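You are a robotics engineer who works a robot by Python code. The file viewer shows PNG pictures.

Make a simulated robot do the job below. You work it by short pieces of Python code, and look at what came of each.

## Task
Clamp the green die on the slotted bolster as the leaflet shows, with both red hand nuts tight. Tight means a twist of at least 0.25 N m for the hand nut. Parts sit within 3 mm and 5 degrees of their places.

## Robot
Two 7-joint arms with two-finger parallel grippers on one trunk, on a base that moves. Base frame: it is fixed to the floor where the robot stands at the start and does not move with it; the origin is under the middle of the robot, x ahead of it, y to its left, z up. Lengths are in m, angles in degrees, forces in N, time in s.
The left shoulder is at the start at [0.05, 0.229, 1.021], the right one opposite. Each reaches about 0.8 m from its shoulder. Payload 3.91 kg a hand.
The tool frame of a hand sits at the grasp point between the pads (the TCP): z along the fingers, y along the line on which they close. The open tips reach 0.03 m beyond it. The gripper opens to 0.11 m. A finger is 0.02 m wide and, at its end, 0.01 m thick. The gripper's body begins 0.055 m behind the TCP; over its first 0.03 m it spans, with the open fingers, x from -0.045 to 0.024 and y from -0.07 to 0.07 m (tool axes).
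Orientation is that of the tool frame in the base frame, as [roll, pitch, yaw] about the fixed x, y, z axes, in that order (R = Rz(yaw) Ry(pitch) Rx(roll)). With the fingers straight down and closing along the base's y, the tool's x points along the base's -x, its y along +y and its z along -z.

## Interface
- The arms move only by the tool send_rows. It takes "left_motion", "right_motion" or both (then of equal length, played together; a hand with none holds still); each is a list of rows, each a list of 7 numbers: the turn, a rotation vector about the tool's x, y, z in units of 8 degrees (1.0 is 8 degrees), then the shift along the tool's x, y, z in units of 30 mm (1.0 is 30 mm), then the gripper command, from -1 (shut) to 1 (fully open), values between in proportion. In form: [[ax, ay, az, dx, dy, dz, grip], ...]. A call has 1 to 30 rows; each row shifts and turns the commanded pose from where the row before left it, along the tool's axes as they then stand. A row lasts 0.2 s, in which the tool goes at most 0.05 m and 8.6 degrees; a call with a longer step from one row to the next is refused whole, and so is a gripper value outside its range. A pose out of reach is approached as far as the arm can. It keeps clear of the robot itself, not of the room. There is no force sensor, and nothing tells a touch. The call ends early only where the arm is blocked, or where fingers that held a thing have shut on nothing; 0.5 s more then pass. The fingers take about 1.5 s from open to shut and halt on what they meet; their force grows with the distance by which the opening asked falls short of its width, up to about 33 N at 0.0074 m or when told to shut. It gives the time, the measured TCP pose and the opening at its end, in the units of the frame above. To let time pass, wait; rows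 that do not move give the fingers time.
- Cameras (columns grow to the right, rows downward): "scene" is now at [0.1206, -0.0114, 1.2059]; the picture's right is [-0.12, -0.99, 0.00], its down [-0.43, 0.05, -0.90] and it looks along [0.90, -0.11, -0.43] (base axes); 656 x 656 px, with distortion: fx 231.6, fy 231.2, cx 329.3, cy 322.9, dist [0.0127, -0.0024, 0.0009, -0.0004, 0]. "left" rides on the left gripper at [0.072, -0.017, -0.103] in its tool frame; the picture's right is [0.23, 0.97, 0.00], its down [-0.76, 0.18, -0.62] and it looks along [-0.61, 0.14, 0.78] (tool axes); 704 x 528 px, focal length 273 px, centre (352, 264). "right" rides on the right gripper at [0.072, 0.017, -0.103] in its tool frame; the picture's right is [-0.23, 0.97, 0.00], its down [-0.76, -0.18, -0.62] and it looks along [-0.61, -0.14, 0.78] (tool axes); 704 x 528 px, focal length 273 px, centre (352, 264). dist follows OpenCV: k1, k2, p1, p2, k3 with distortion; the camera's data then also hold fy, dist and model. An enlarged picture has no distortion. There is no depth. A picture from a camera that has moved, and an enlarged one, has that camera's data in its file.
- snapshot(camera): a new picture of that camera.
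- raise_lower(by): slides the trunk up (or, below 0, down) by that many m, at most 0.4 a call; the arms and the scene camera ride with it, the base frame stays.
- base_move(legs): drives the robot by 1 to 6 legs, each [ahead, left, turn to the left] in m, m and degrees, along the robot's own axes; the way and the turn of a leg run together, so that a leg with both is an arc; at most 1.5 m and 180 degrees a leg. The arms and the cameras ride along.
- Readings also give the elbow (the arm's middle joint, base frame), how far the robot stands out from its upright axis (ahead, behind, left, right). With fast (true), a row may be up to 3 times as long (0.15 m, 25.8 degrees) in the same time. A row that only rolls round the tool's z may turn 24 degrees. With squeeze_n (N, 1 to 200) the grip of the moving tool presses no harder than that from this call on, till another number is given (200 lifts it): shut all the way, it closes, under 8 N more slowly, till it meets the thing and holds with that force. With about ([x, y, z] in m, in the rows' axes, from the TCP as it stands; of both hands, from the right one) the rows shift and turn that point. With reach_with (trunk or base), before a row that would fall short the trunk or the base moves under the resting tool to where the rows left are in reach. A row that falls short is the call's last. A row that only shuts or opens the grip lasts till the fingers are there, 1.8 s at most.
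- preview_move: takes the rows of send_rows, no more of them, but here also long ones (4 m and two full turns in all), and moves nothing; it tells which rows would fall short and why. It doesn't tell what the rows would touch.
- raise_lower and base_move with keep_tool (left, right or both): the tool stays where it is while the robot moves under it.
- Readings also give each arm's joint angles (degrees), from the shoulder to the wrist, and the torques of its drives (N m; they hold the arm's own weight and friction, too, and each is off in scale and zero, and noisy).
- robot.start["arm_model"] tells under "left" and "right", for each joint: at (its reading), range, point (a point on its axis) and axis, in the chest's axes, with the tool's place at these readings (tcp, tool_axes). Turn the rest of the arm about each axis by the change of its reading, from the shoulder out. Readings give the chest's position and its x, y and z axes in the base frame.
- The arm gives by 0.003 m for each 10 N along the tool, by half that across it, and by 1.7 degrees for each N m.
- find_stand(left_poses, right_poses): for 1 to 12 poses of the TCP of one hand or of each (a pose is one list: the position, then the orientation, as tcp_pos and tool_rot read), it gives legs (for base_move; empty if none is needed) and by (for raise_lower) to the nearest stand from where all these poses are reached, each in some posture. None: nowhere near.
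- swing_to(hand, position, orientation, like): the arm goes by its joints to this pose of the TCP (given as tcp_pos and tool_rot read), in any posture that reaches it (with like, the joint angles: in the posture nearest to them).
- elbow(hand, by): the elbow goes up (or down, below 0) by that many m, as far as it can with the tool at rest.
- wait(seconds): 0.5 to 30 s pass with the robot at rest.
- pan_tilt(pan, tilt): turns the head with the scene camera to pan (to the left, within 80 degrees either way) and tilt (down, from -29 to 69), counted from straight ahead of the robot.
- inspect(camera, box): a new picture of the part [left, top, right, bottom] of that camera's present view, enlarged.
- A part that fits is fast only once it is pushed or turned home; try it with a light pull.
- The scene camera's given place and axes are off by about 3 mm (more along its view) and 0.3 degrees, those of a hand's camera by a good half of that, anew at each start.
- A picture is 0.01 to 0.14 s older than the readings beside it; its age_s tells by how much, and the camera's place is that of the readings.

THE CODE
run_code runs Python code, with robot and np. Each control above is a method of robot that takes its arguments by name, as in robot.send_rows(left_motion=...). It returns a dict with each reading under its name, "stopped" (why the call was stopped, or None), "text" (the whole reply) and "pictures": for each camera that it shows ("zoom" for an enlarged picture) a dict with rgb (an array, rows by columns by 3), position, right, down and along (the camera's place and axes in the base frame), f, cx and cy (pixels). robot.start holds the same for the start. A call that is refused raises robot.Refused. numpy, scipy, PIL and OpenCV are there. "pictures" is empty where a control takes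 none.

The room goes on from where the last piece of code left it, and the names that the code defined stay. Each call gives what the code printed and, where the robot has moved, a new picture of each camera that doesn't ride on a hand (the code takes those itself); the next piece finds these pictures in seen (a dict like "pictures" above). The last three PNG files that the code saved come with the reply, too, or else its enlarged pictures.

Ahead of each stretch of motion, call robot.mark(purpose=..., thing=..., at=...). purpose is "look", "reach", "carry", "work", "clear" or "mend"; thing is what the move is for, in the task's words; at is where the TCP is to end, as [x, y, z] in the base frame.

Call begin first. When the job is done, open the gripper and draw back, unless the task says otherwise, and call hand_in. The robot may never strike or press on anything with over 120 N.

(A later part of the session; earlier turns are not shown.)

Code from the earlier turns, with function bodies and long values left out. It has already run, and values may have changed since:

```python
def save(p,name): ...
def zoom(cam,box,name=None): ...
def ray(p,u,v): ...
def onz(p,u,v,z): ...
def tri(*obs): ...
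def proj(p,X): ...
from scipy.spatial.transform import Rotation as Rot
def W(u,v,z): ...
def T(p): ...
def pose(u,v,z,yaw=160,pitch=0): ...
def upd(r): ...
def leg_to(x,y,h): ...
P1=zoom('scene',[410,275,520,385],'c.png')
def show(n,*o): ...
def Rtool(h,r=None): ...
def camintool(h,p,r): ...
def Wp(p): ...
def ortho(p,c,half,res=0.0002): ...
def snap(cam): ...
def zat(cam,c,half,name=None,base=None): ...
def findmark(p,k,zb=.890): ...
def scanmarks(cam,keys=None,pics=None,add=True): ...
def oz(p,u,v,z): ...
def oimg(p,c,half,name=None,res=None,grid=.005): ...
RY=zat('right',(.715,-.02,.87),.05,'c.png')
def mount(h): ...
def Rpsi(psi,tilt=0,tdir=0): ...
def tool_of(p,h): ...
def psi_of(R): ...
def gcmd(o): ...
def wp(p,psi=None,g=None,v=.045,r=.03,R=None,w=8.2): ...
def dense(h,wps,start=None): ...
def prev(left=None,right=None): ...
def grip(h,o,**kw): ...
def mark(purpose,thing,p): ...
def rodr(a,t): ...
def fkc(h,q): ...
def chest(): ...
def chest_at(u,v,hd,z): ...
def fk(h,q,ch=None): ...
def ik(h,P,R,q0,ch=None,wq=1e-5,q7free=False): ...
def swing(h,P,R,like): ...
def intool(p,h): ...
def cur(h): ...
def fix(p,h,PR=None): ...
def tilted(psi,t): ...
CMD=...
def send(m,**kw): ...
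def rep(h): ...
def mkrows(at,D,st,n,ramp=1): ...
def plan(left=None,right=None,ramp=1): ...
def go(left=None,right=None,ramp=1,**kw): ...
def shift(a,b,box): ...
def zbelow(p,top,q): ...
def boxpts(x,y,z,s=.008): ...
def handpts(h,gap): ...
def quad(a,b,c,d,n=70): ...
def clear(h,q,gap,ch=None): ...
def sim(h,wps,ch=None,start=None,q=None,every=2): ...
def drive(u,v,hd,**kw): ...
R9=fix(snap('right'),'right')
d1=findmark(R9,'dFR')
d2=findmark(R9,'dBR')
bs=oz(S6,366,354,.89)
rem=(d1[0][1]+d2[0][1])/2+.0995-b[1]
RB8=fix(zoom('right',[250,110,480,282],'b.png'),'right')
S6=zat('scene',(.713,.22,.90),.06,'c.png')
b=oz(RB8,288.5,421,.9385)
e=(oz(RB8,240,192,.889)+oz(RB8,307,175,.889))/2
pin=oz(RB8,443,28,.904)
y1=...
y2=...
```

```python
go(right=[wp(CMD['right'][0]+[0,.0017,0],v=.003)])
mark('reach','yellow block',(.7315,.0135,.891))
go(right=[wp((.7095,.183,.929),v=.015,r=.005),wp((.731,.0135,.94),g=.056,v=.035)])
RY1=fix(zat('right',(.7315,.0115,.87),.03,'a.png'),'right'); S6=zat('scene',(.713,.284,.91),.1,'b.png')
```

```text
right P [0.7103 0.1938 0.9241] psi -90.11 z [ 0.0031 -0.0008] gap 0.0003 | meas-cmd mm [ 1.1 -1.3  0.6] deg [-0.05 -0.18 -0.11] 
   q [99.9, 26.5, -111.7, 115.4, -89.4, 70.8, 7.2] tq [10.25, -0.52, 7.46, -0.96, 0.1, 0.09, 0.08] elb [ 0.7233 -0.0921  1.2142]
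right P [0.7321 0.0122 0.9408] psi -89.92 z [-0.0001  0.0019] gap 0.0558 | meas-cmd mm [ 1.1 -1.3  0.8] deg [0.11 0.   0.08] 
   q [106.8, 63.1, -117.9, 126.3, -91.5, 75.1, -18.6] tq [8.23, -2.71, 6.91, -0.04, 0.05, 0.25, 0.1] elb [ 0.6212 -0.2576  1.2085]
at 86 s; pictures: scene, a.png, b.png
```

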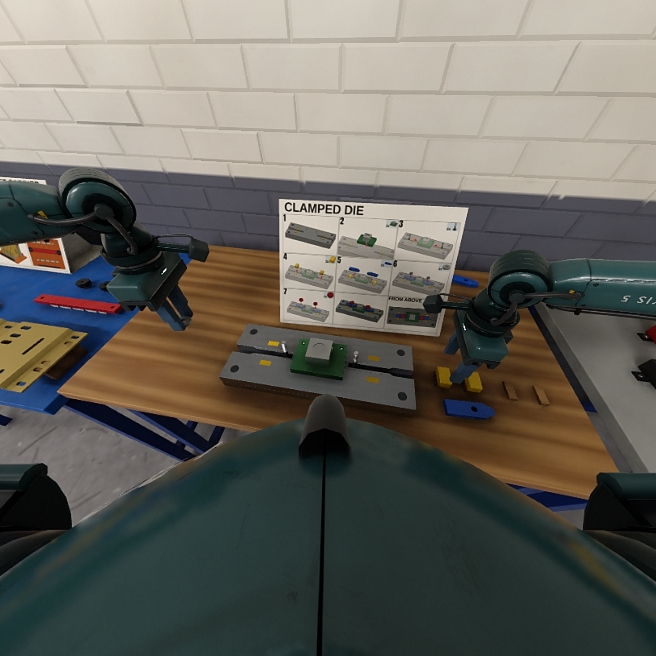

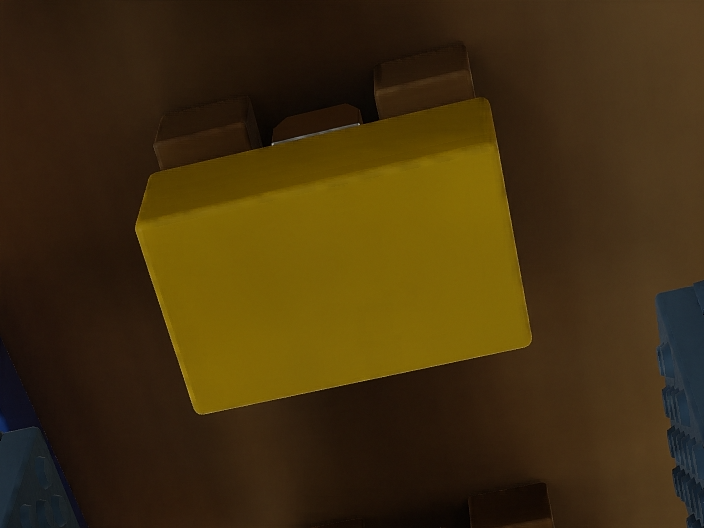

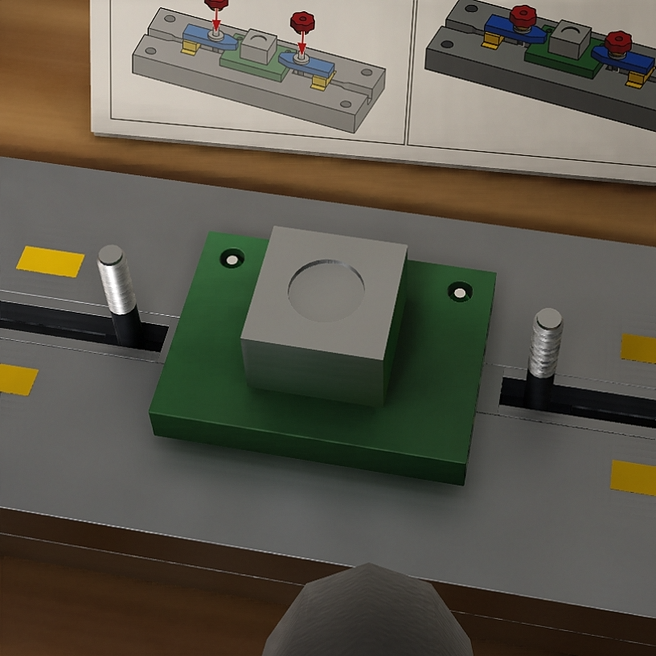

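```python
print('bolts',oz(S6,110,253,.94),oz(S6,549,318,.94),'pins mid',(oz(S6,232,260,.905)+oz(S6,460,293.5,.905))/2)
CMD['right']=(CMD['right'][0]+[.001,-.001,.0005],Rot.from_rotvec(np.radians([-.05,-.13,-.07])).as_matrix()@CMD['right'][1])
c=np.array([oz(RY1,*q,.872) for q in[(135,227),(497,143),(533,346),(197,415)]]); print(c,c.mean(0)); c=c.mean(0)
print('tongue',oz(RY1,272,146,.857),oz(RY1,361,124,.857))
go(right=[wp((c[0],c[1]+.002,.8905),-90,g=.054,v=.018)])
grip('right',0); Pg=rep('right')[0]
RY2=fix(zoom('right',[250,110,480,282],'a.png'),'right')
mark('carry','yellow block',(.7098,.399,.9225))
go(right=[wp((c[0],c[1]+.005,.96),v=.03),wp((.715,.13,1.0),v=.04,r=.04),wp((.7098,.399,1.0),v=.04,r=.02),wp((.7098,.399,.938),v=.02)],ramp=2)
RY3=fix(zoom('right',[250,110,480,282],'b.png'),'right'); R9=fix(snap('right'),'right'); S6=zat('scene',(.713,.40,.90),.05,'c.png')
```

```text
bolts [0.7117 0.3604 0.94  ] [0.7109 0.2095 0.94  ] pins mid [0.7409 0.2849 0.905 ]
[[ 0.7093  0.0214  0.872 ]
 [ 0.7497  0.0216  0.872 ]
 [ 0.7497 -0.0026  0.872 ]
 [ 0.7093 -0.0025  0.872 ]] [0.7295 0.0095 0.872 ]
tongue [0.7243 0.0216 0.857 ] [0.7349 0.0218 0.857 ]
right P [0.7303 0.0109 0.8899] psi -89.94 z [0.0002 0.0016] gap 0.0558 | meas-cmd mm [ 0.8 -0.5 -0.6] deg [ 0.09 -0.01  0.06] 
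   q [100.9, 61.1, -122.2, 124.3, -98.7, 68.4, -16.7] tq [7.99, -1.62, 6.69, 0.52, 0.05, 0.13, 0.04] elb [ 0.636  -0.2496  1.1917]
right gap 0.0392
right P [0.7301 0.011  0.8899] psi -89.92 z [0.0009 0.0017] gap 0.0392 | meas-cmd mm [ 0.6 -0.4 -0.6] deg [ 0.1  -0.05  0.08] 
   q [100.9, 61.1, -122.2, 124.4, -98.7, 68.4, -16.7] tq [8.2, -1.06, 6.98, 0.39, 0.07, 0.13, 0.08] elb [ 0.636  -0.2496  1.1917]
right P [0.7089 0.3998 0.937 ] psi -89.93 z [0.0005 0.0002] gap 0.0392 | meas-cmd mm [-0.9  0.8 -1. ] deg [ 0.01 -0.03  0.07] 
   q [97.0, -10.7, -106.7, 75.3, -78.4, 74.6, 3.3] tq [12.35, 1.5, 7.95, -1.94, -0.02, 0.11, 0.1] elb [0.7051 0.1063 1.2043]
at 93 s; pictures: scene, a.png, b.png, c.png
```

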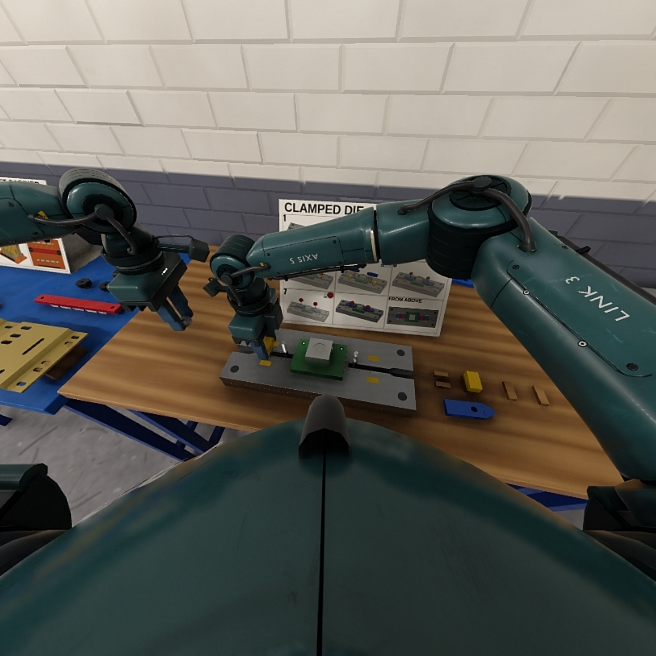

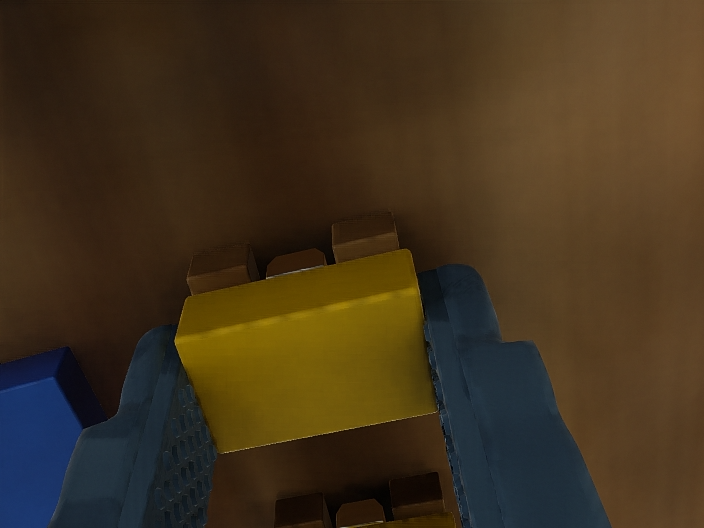

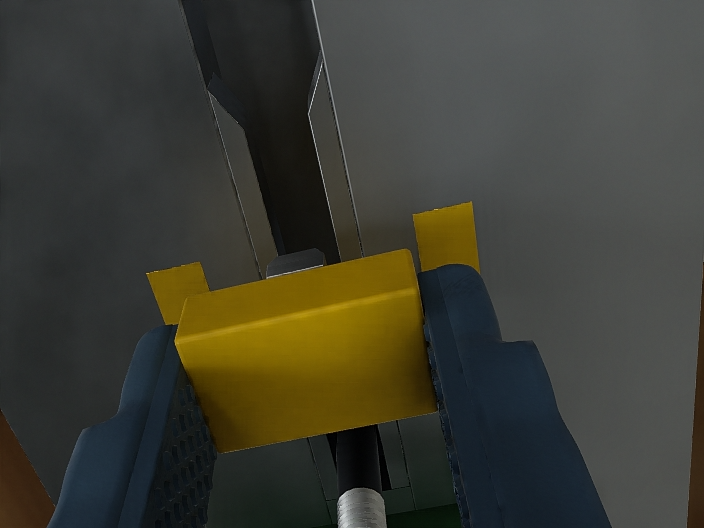

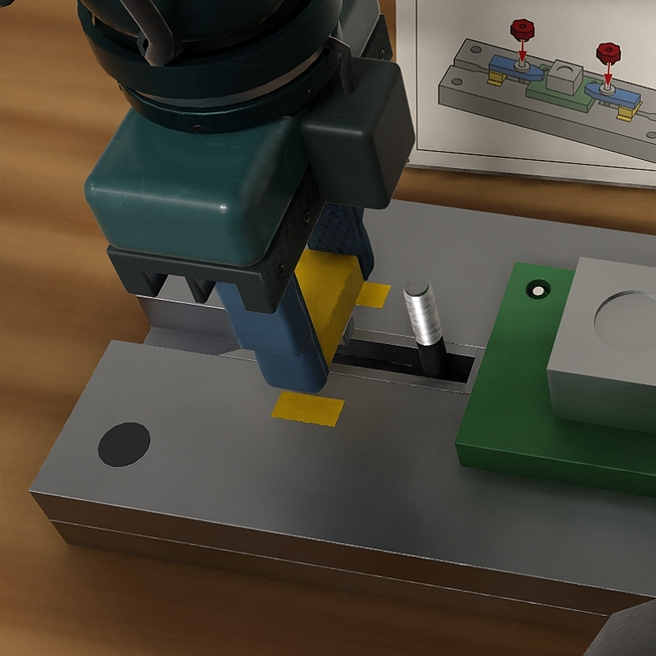

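```python
def byscale(p,a,b,L):
    o=T(p['position']); A=oz(p,*a,.89);B=oz(p,*b,.89); s=L/np.linalg.norm(A-B); return o+(A-o)*s,o+(B-o)*s
print('scene mark size',oz(S6,280,391,.89),oz(S6,345,400,.89),oz(S6,335,427,.89),oz(S6,271,417,.89))
print('block',byscale(RY3,(175,342),(420,287),.04),byscale(RY3,(219,454),(438,413),.04))
print('marks',byscale(RY3,(147,273),(472,201),.0645),byscale(RY3,(200,262),(413,214),.0415))
zt=.872+.9370-.8899
print(oz(RY3,175,342,zt),oz(RY3,420,287,zt),oz(RY3,266,277,zt-.015),oz(RY3,326,265,zt-.015))
print(oz(RY3,147,273,.889),oz(RY3,472,201,.889),oz(RY3,278,255,.889),oz(RY3,341,260,.889))
```

```text
scene mark size [0.6913 0.4133 0.89  ] [0.6917 0.3886 0.89  ] [0.6803 0.3883 0.89  ] [0.6803 0.4124 0.89  ]
block (array([0.689 , 0.4109, 0.9214]), array([0.729 , 0.4116, 0.9214])) (array([0.6887, 0.386 , 0.9193]), array([0.7287, 0.386 , 0.9193]))
marks (array([0.6776, 0.4086, 0.8857]), array([0.7421, 0.4087, 0.8857])) (array([0.6893, 0.4098, 0.8888]), array([0.7308, 0.4099, 0.8888]))
[0.6883 0.4097 0.9191] [0.7291 0.4104 0.9191] [0.7034 0.4108 0.9041] [0.7142 0.4106 0.9041]
[0.6786 0.41   0.889 ] [0.7417 0.41   0.889 ] [0.7044 0.4079 0.889 ] [0.7159 0.4042 0.889 ]
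at 93 s; pictures: none, as the robot has not moved
```

```python
go(right=[wp((.7111,.3987,.933),v=.004,r=.002),wp((.7111,.3987,.9218),v=.003)])
RY3=fix(zoom('right',[250,110,480,282],'b.png'),'right'); S6=zat('scene',(.713,.40,.90),.05,'c.png')
```

```text
right P [0.7109 0.3992 0.9215] psi -89.93 z [0.0006 0.0008] gap 0.0392 | meas-cmd mm [-0.2  0.5 -0.3] deg [ 0.05 -0.03  0.07] 
   q [95.4, -11.0, -107.9, 74.5, -79.5, 73.3, 3.1] tq [11.76, 0.94, 7.26, -2.1, -0.08, 0.13, 0.07] elb [0.7063 0.1118 1.1937]
at 94 s; pictures: scene, b.png, c.png
```

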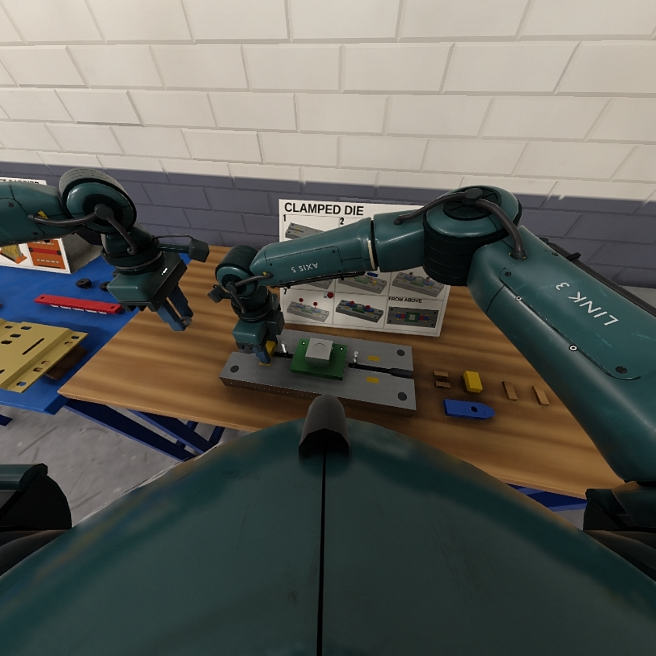

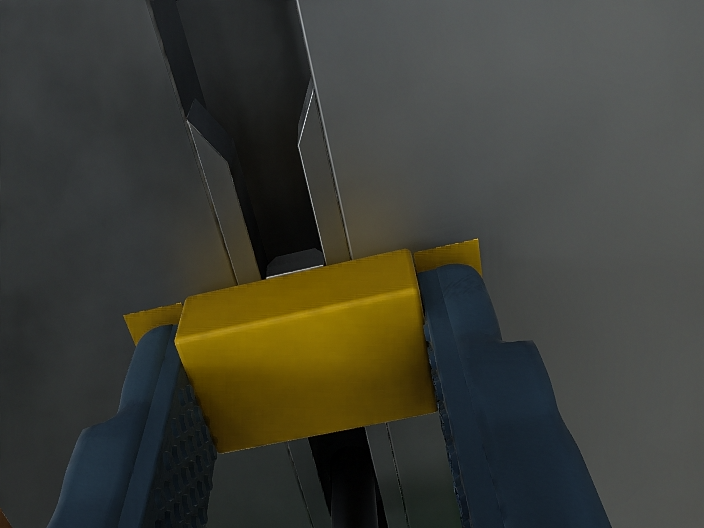

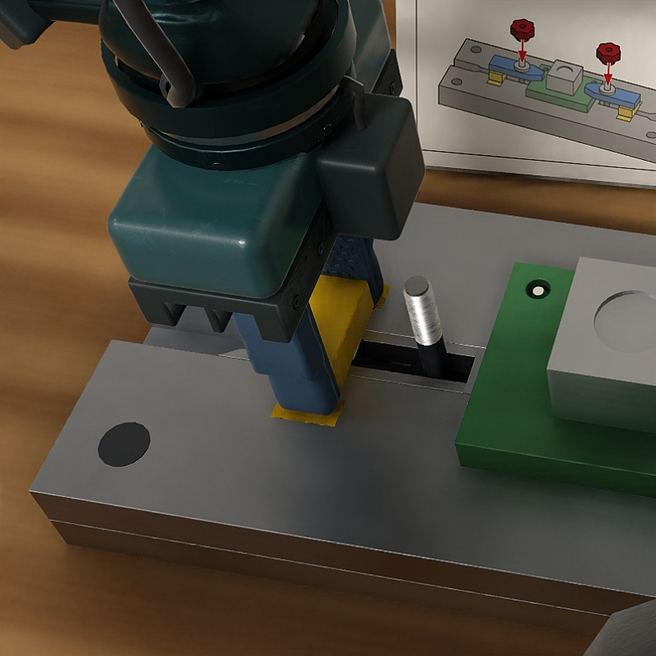

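```python
mark('clear','yellow block',(.711,.399,.99))
grip('right',.055)
mark('reach','second yellow block',(.7292,-.0485,.8905))
go(right=[wp((.7111,.3987,.995),r=.02),wp((.72,.15,.99),r=.05),wp((.7292,-.0485,.945),r=.015),wp((.7292,-.0485,.915),v=.025)])
RY1=fix(zoom('right',[250,110,480,282],'a.png'),'right'); S6=zat('scene',(.713,.40,.90),.05,'c.png')
```

```text
right gap 0.0552
right P [ 0.7289 -0.0469  0.9148] psi -89.86 z [-0.0002  0.0007] gap 0.0552 | meas-cmd mm [-0.3  1.6 -0.2] deg [0.04 0.01 0.14] 
   q [104.2, 74.4, -120.6, 126.1, -97.0, 74.1, -28.5] tq [7.25, -1.65, 6.93, 0.55, 0.09, 0.24, 0.01] elb [ 0.5729 -0.2916  1.1879]
at 98 s; pictures: scene, a.png, c.png
```

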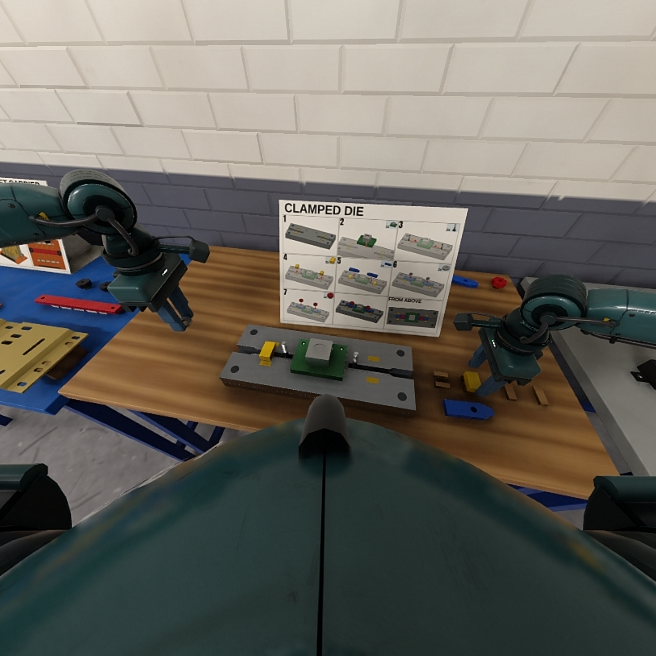

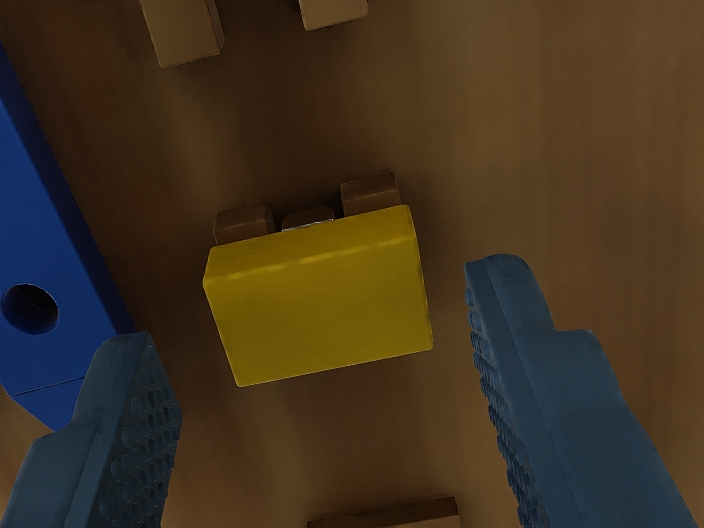

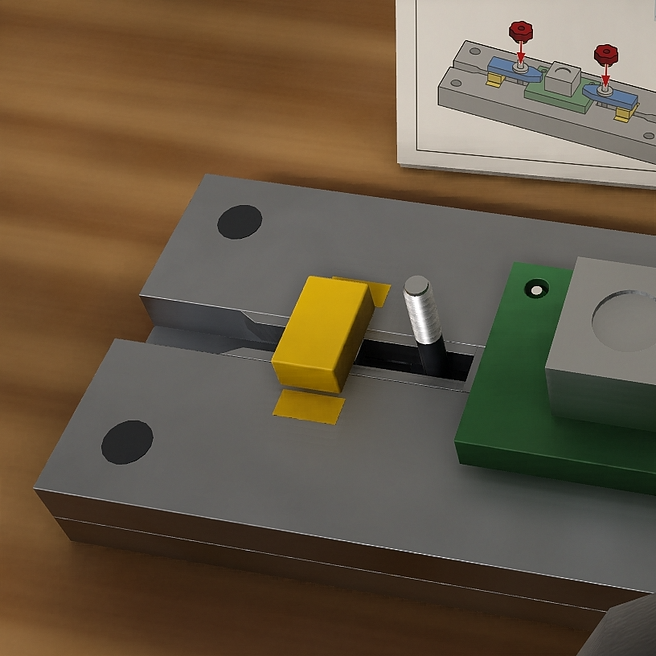

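```python
c=np.array([oz(RY1,*q,.872) for q in[(203,283),(416,235),(434,349),(238,388)]]).mean(0); print(c)
go(right=[wp((c[0],c[1]+.001,.8905),v=.015)])
grip('right',0); Pg=rep('right')[0]
mark('carry','second yellow block',(.7103,.1675,.922))
go(right=[wp((c[0],c[1]+.004,.955),v=.03,r=.025),wp((.7103,.1675,.96),v=.04,r=.015),wp((.7103,.1675,.937),v=.015)],ramp=2)
RY3=fix(zoom('right',[250,110,480,282],'b.png'),'right')
```

```text
[ 0.7301 -0.0508  0.872 ]
right P [ 0.7296 -0.0483  0.8899] psi -89.90 z [0.0001 0.0004] gap 0.0552 | meas-cmd mm [-0.5  1.5 -0.6] deg [ 0.03 -0.    0.1 ] 
   q [103.4, 72.8, -124.9, 124.4, -99.5, 69.6, -28.1] tq [6.96, -2.04, 7.03, 0.48, 0.14, 0.19, 0.02] elb [ 0.5797 -0.2884  1.1873]
right gap 0.0393
right P [ 0.7299 -0.0485  0.8903] psi -89.90 z [0.0002 0.0012] gap 0.0393 | meas-cmd mm [-0.2  1.3 -0.2] deg [ 0.07 -0.01  0.1 ] 
   q [103.4, 72.8, -124.8, 124.3, -99.4, 69.7, -28.2] tq [6.89, -1.9, 6.94, 0.67, 0.09, 0.16, 0.03] elb [ 0.5797 -0.2884  1.1873]
right P [0.7102 0.1688 0.9371] psi -89.93 z [0.0003 0.0009] gap 0.0393 | meas-cmd mm [-0.1  1.3  0.1] deg [ 0.05 -0.01  0.07] 
   q [101.2, 31.9, -111.1, 118.9, -88.8, 72.2, 5.0] tq [10.6, 0.68, 7.32, -0.35, -0.04, 0.1, 0.01] elb [ 0.7184 -0.1175  1.22  ]
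at 103 s; pictures: scene, b.png
```

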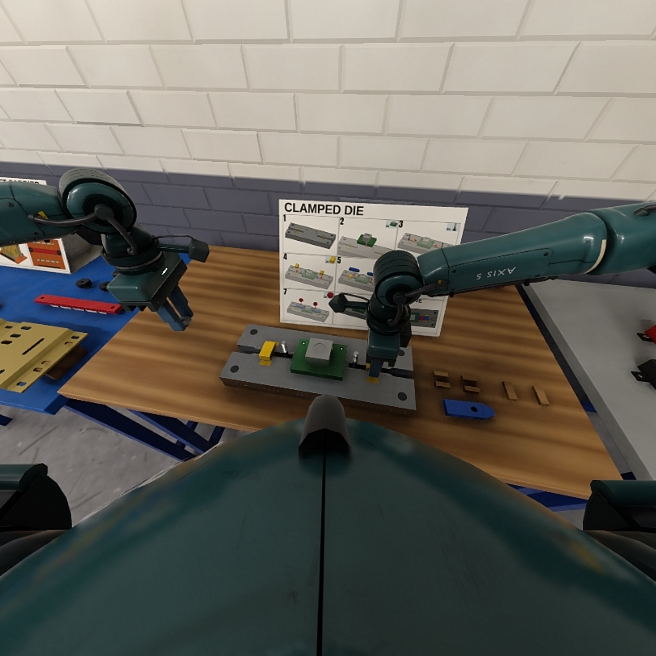

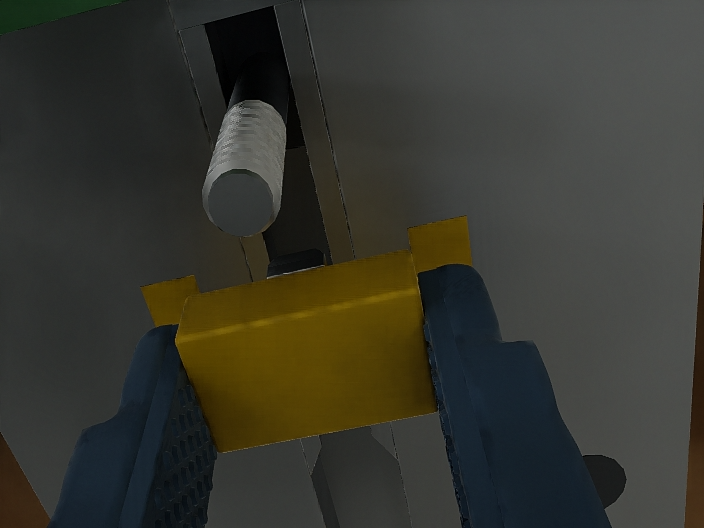

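```python
zt=.872+.9371-.8899
tg=(oz(RY3,266,277,zt-.015)+oz(RY3,326,265,zt-.015))/2; mk=(oz(RY3,141,287,.889)+oz(RY3,467,214,.889))/2; d=mk-tg; print(tg,mk,d,'bolt',oz(RY3,241,205,.9385))
Pt=np.array([.7103+d[0],.1675+d[1]+.0004,.9218])
go(right=[wp(Pt+[0,0,.011],v=.004,r=.002),wp(Pt,v=.003)])
RY3=fix(zoom('right',[250,110,480,282],'b.png'),'right')
```

```text
[0.7101 0.1797 0.9042] [0.7098 0.1766 0.889 ] [-0.0003 -0.0031 -0.0152] bolt [0.7099 0.2052 0.9385]
right P [0.7104 0.1654 0.9224] psi -89.90 z [ 0.0004 -0.0002] gap 0.0393 | meas-cmd mm [0.4 0.6 0.6] deg [-0.01 -0.02  0.1 ] 
   q [99.5, 32.1, -112.4, 118.9, -91.2, 71.0, 5.2] tq [10.34, -0.56, 7.57, -0.78, -0.02, 0.08, 0.07] elb [ 0.7179 -0.1203  1.2077]
at 105 s; pictures: scene, b.png
```

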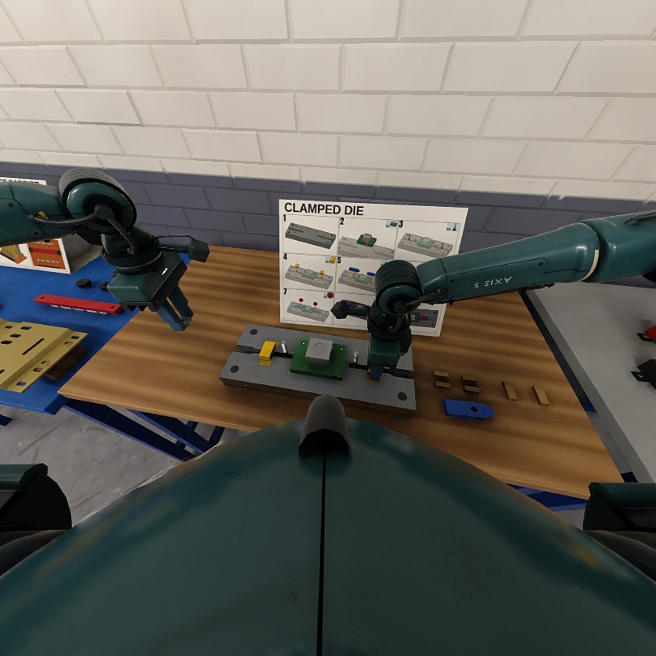

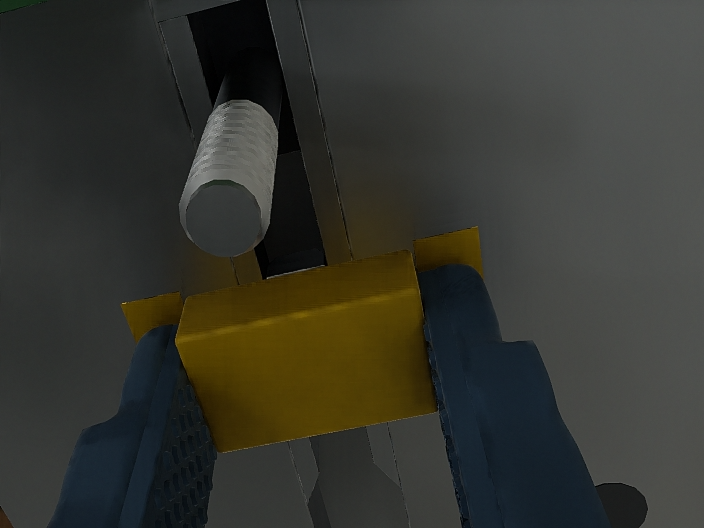

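```python
go(right=[wp(Pt+[0,.0017,0],v=.003)])
mark('clear','second yellow block',(.71,.16,.96))
grip('right',.052)
RY4=fix(zoom('right',[250,110,480,282],'b.png'),'right')
mark('reach','near blue strap',(.6695,-.029,.881))
go(right=[wp(Pt+[0,0,.04],v=.025,r=.015),wp((.68,.04,.955),r=.04),wp((.6695,-.029,.935),-87.3,r=.01,g=.048),wp((.6695,-.029,.91),v=.025)])
RS1=fix(zoom('right',[220,80,500,290],'a.png'),'right')
```

```text
right P [0.7103 0.1673 0.9223] psi -89.91 z [-0.0015  0.0002] gap 0.0393 | meas-cmd mm [0.3 0.7 0.5] deg [0.01 0.09 0.09] 
   q [99.9, 31.5, -113.1, 118.5, -90.9, 70.3, 5.3] tq [10.37, -0.41, 7.98, -0.75, 0.06, 0.25, 0.03] elb [ 0.7177 -0.1179  1.2133]
right gap 0.0522
right P [ 0.6709 -0.0287  0.9098] psi -87.11 z [-0.0029  0.0021] gap 0.0476 | meas-cmd mm [ 1.4  0.3 -0.2] deg [0.12 0.17 0.19] 
   q [103.8, 76.8, -122.7, 137.8, -102.2, 74.8, -21.2] tq [5.72, -2.58, 6.04, 1.05, 0.1, 0.17, 0.11] elb [ 0.5638 -0.2987  1.1832]
at 108 s; pictures: scene, b.png, a.png
```

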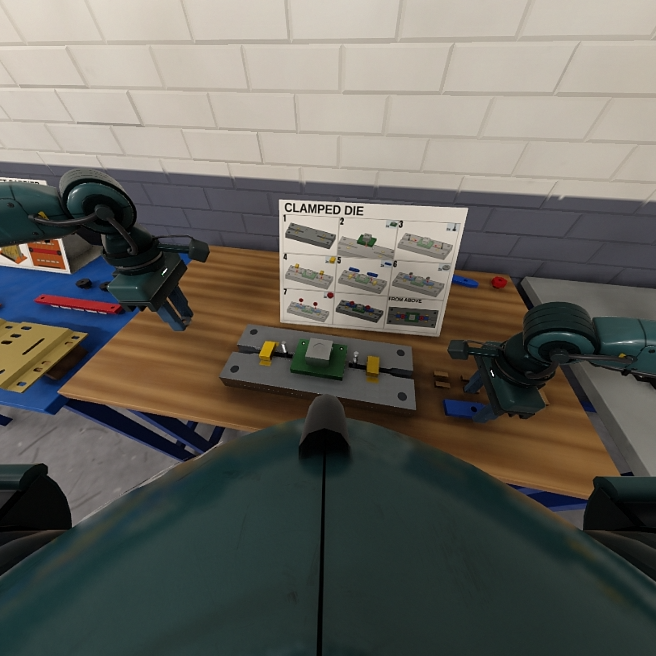

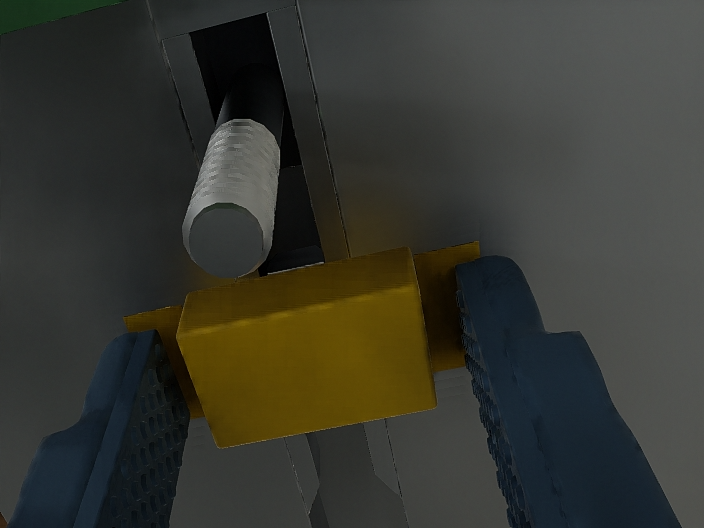

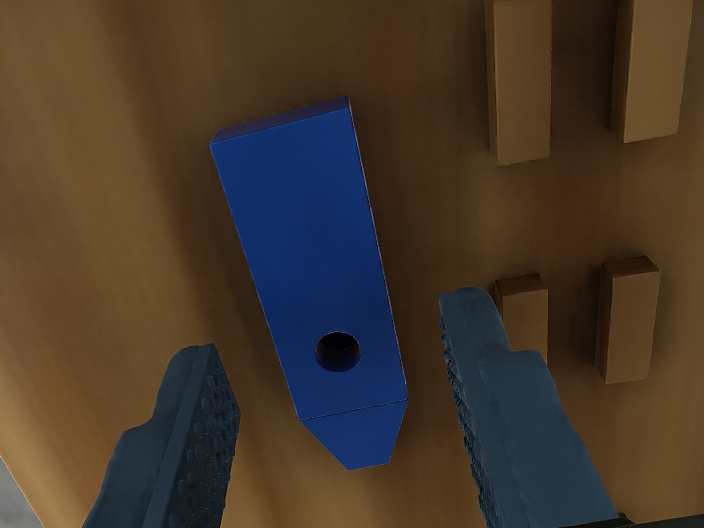

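```python
zs=.861
cs=[oz(RS1,*q,zs) for q in[(210,145),(350,108),(407,399),(301,420)]]; hole=oz(RS1,338,352,zs); print(np.array(cs),hole,np.linalg.norm(cs[0]-cs[1]),np.linalg.norm(oz(RS1,315.5,352,zs)-oz(RS1,360.5,352,zs)))
ax=(cs[2]+cs[3]-cs[0]-cs[1]); ax/=np.linalg.norm(ax); a=np.degrees(np.arctan2(ax[1],ax[0])); print(a, zbelow(RS1,cs[1],(348,96)))
Pt=hole-ax*.013-[.0007,.0005,0]; Pt[2]=.8815
go(right=[wp(Pt,a-.1,g=.044,v=.015)])
grip('right',0); Pg=rep('right')[0]
RS2=fix(zoom('right',[220,80,500,290],'a.png'),'right')
mark('carry','left blue strap',(.7105,.371,.9365))
go(right=[wp((Pt[0],Pt[1]+.005,.975),v=.02,r=.04),wp((.7105,.15,1.0),-90.1,v=.03,r=.05),wp((.7108,.30,.995),v=.03)],ramp=3)
RS3=fix(zoom('right',[220,20,500,290],'b.png'),'right'); R9=fix(snap('right'),'right')
```

```text
[[ 0.6527  0.0122  0.861 ]
 [ 0.6823  0.0139  0.861 ]
 [ 0.686  -0.0573  0.861 ]
 [ 0.6571 -0.059   0.861 ]] [ 0.6705 -0.0403  0.861 ] 0.02968980438434374 0.011289539928615965
-86.76383455451187 [0.6821 0.0139 0.849 ]
right P [ 0.6686 -0.0275  0.8815] psi -86.71 z [-0.0032  0.0004] gap 0.0443 | meas-cmd mm [-0.4  0.3  0. ] deg [0.03 0.18 0.15] 
   q [99.1, 74.7, -124.6, 136.2, -107.3, 70.7, -19.7] tq [5.56, -1.45, 5.76, 1.69, 0.05, 0.13, 0.08] elb [ 0.5734 -0.2924  1.1765]
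right gap 0.0296
right P [ 0.6688 -0.0275  0.8816] psi -86.73 z [-0.0017  0.0005] gap 0.0296 | meas-cmd mm [-0.2  0.3  0.1] deg [0.03 0.1  0.14] 
   q [99.1, 74.8, -124.6, 136.2, -107.4, 70.7, -19.7] tq [5.39, -1.22, 5.8, 2.02, 0.14, 0.15, 0.04] elb [ 0.5734 -0.2924  1.1765]
right P [0.7105 0.3006 0.9946] psi -89.71 z [-0.0027  0.0002] gap 0.0296 | meas-cmd mm [-0.3  0.6 -0.4] deg [0.01 0.15 0.39] 
   q [104.4, 8.7, -103.0, 98.5, -77.1, 77.6, 6.4] tq [11.82, 1.98, 8.35, -2.25, -0.04, 0.08, 0.02] elb [0.7264 0.0079 1.2443]
at 114 s; pictures: scene, a.png, b.png
```

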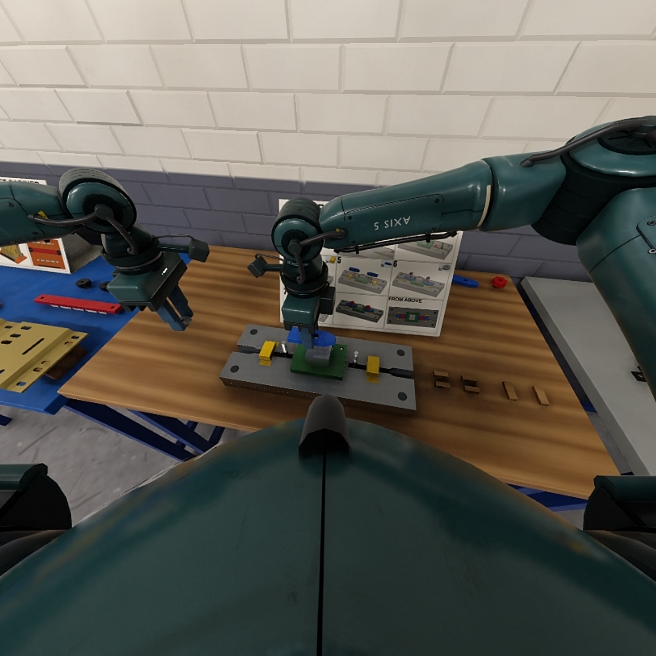

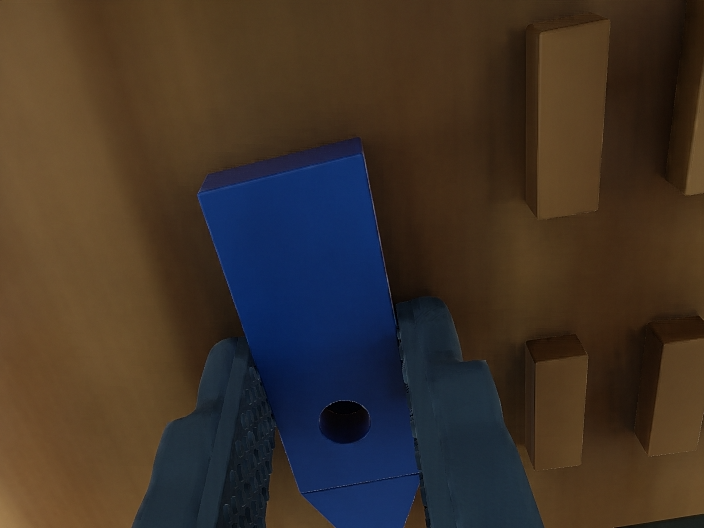

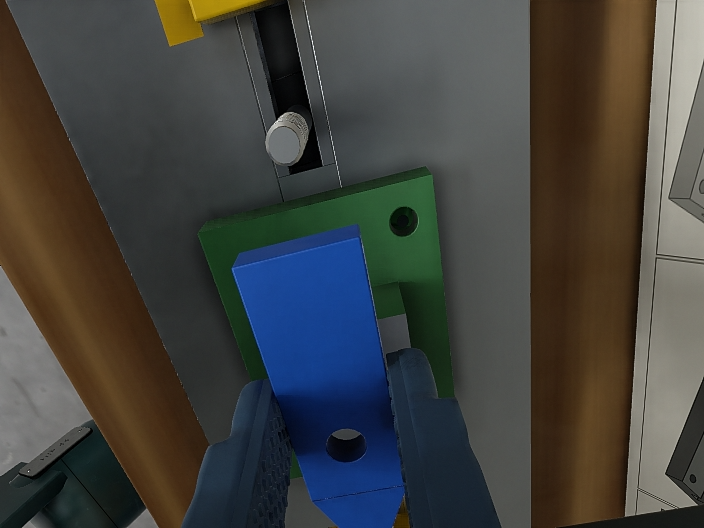

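```python
zs=.861+.9946-.8816
hole=oz(RS3,346,445,zs); bolt=oz(RS3,284,146,.939); print(hole,bolt,oz(RS3,289,175,.889),oz(RS3,323,166,.889),oz(RS3,403,220,.904))
P,R=RS3['PR']; print('hole in tool',R.T@(hole-P)); P2,R2_=RS2['PR']; print(R2_.T@(oz(RS2,345,421.5,.861)-P2))
d=bolt-hole; Pt=CMD['right'][0]+[d[0],d[1],0]; Pt[2]=.9745; print(Pt)
go(right=[wp(Pt+[0,0,.012],-90.3,v=.02,r=.008),wp(Pt,v=.006)])
RS4=fix(zoom('right',[220,80,500,290],'a.png'),'right'); S6=zat('scene',(.713,.37,.93),.05,'c.png')
```

```text
[0.7105 0.2874 0.974 ] [0.7098 0.3574 0.939 ] [0.7036 0.344  0.889 ] [0.7157 0.3441 0.889 ] [0.7389 0.3249 0.904 ]
hole in tool [-0.0132  0.      0.0206]
[-0.0134  0.0002  0.0206]
[0.7101 0.3701 0.9745]
right P [0.7091 0.3715 0.9744] psi -90.22 z [-0.0017  0.0003] gap 0.0296 | meas-cmd mm [-1.   1.4 -0.1] deg [0.02 0.1  0.08] 
   q [100.6, -4.5, -103.1, 83.1, -77.5, 77.7, 5.1] tq [12.19, 2.37, 8.5, -2.03, 0.02, 0.1, 0.09] elb [0.7168 0.0757 1.2226]
at 116 s; pictures: scene, a.png, c.png
```

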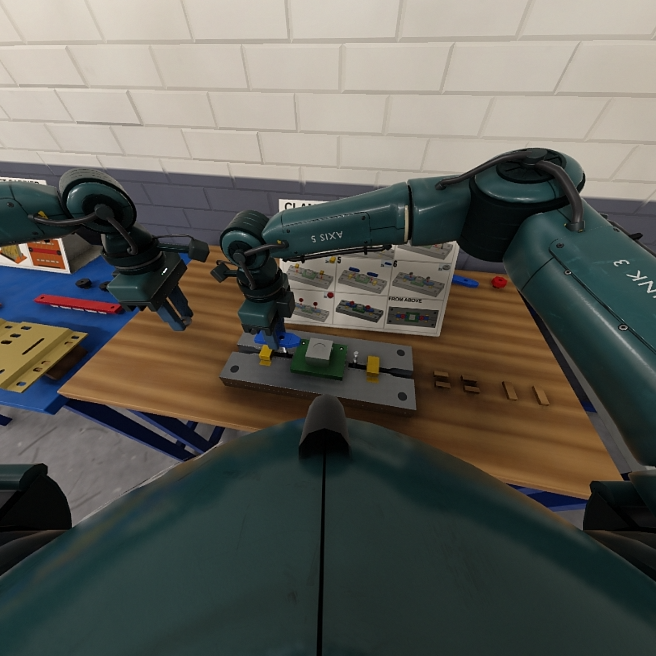

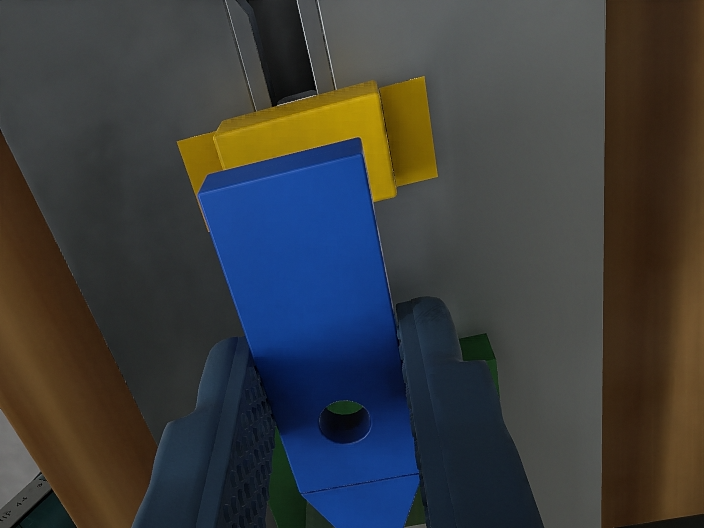

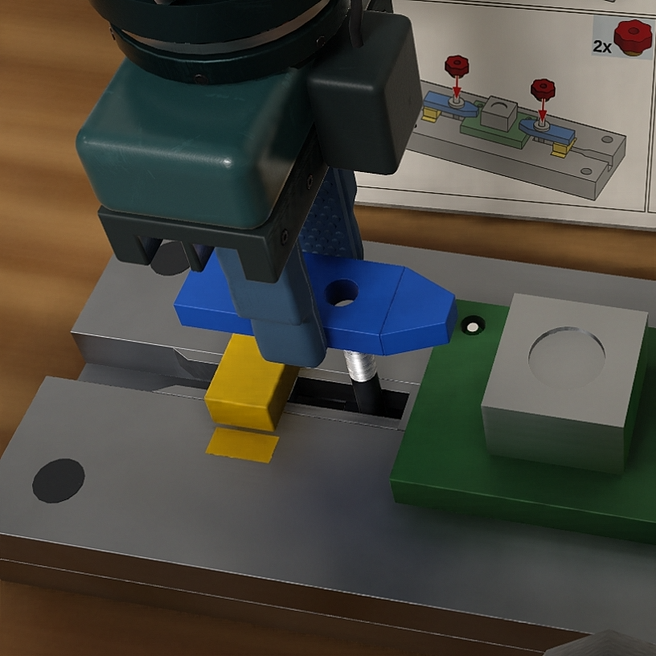

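```python
print(oz(S6,341.5,293,.9555),'bolt was .7117 .3604')
go(right=[wp(Pt+[.0003,0,-.014],v=.003)])
RS5=fix(zoom('right',[220,80,500,290],'a.png'),'right'); s=shift(RS4,RS5,(200,150,400,330)); print(s)
P,R=cur('right')
if abs(s[0])+abs(s[1])<=2 and P[2]-CMD['right'][0][2]<.002:
    go(right=[wp([Pt[0]+.0005,Pt[1],.936],v=.004)])
RS6=fix(zoom('right',[220,80,500,290],'b.png'),'right'); S6=zat('scene',(.713,.37,.93),.05,'c.png')
```

```text
[0.7111 0.3609 0.9555] bolt was .7117 .3604
right P [0.7103 0.3711 0.9612] psi -90.23 z [-0.0017  0.0003] gap 0.0296 | meas-cmd mm [-0.1  1.   0.7] deg [0.01 0.1  0.07] 
   q [99.3, -4.7, -104.2, 82.8, -78.6, 76.5, 5.2] tq [12.24, 1.11, 8.38, -2.4, 0.0, 0.13, 0.1] elb [0.7154 0.0759 1.2176]
(0, 0, 0.9483657479286194)
right P [0.7095 0.3714 0.9382] psi -90.26 z [-0.0018  0.0005] gap 0.0296 | meas-cmd mm [-1.1  1.3  2.2] deg [0.03 0.1  0.04] 
   q [97.0, -5.2, -106.0, 82.4, -80.4, 74.5, 5.5] tq [10.72, 1.21, 7.17, -1.62, -0.03, 0.01, 0.08] elb [0.7174 0.0812 1.2047]
at 119 s; pictures: scene, a.png, b.png, c.png
```

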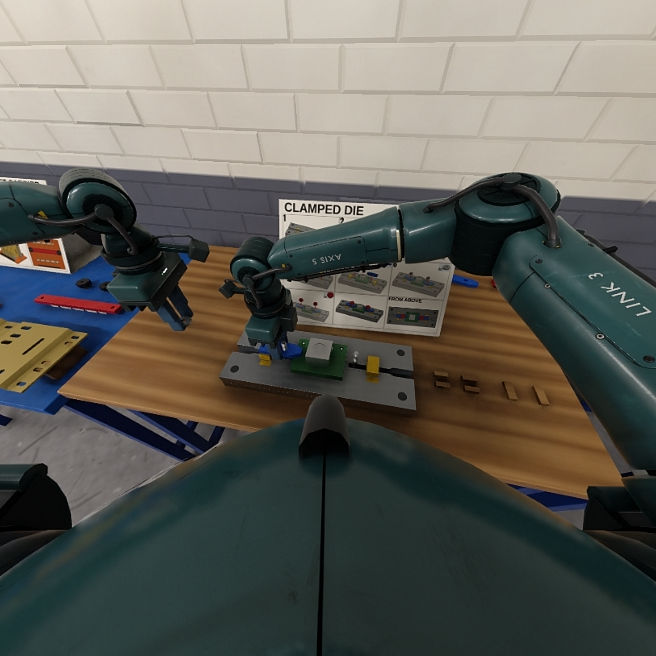

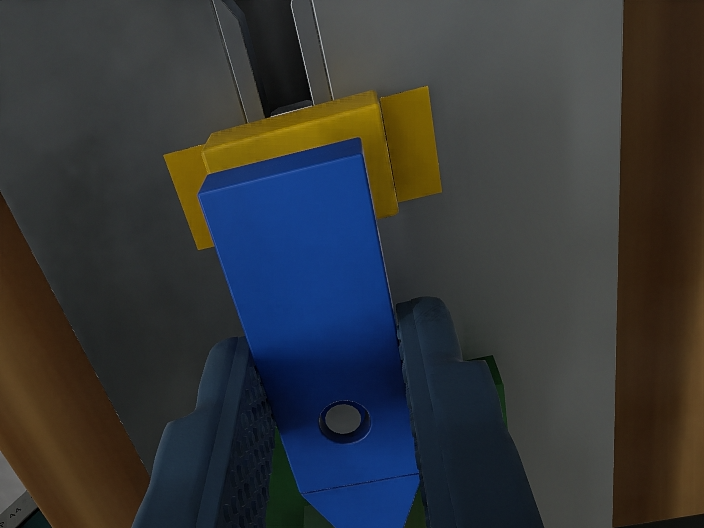

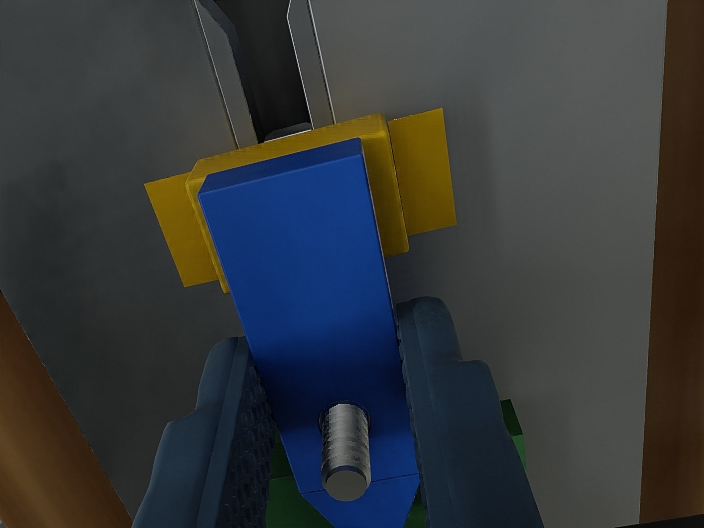

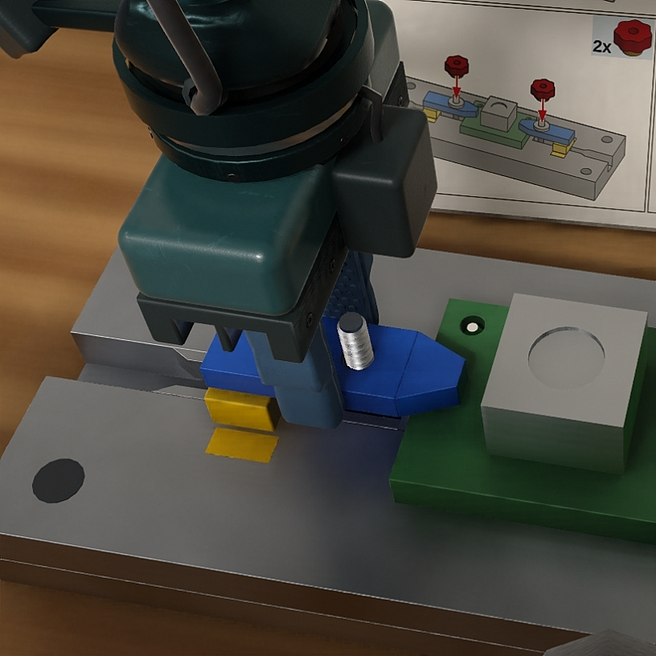

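```python
mark('clear','left blue strap',(.72,.2,1.05))
grip('right',.046)
go(right=[wp((Pt[0],Pt[1],1.0),v=.03,r=.02),wp((.72,.2,1.05))])
R10=fix(snap('right'),'right'); save(R10,'a.png'); save(R9,'b.png')
L11=fix(snap('left'),'left'); save(L11,'c.png')
```

```text
right gap 0.0454
right P [0.7187 0.2017 1.0504] psi -90.14 z [-0.0019  0.0035] gap 0.0454 | meas-cmd mm [-1.3  1.7  0.4] deg [0.2  0.11 0.16] 
   q [110.4, 27.9, -99.7, 112.1, -73.1, 83.3, 1.9] tq [10.44, 0.64, 7.22, -3.17, 0.05, 0.24, 0.05] elb [ 0.7094 -0.097   1.2673]
at 122 s; pictures: scene, a.png, b.png, c.png
```

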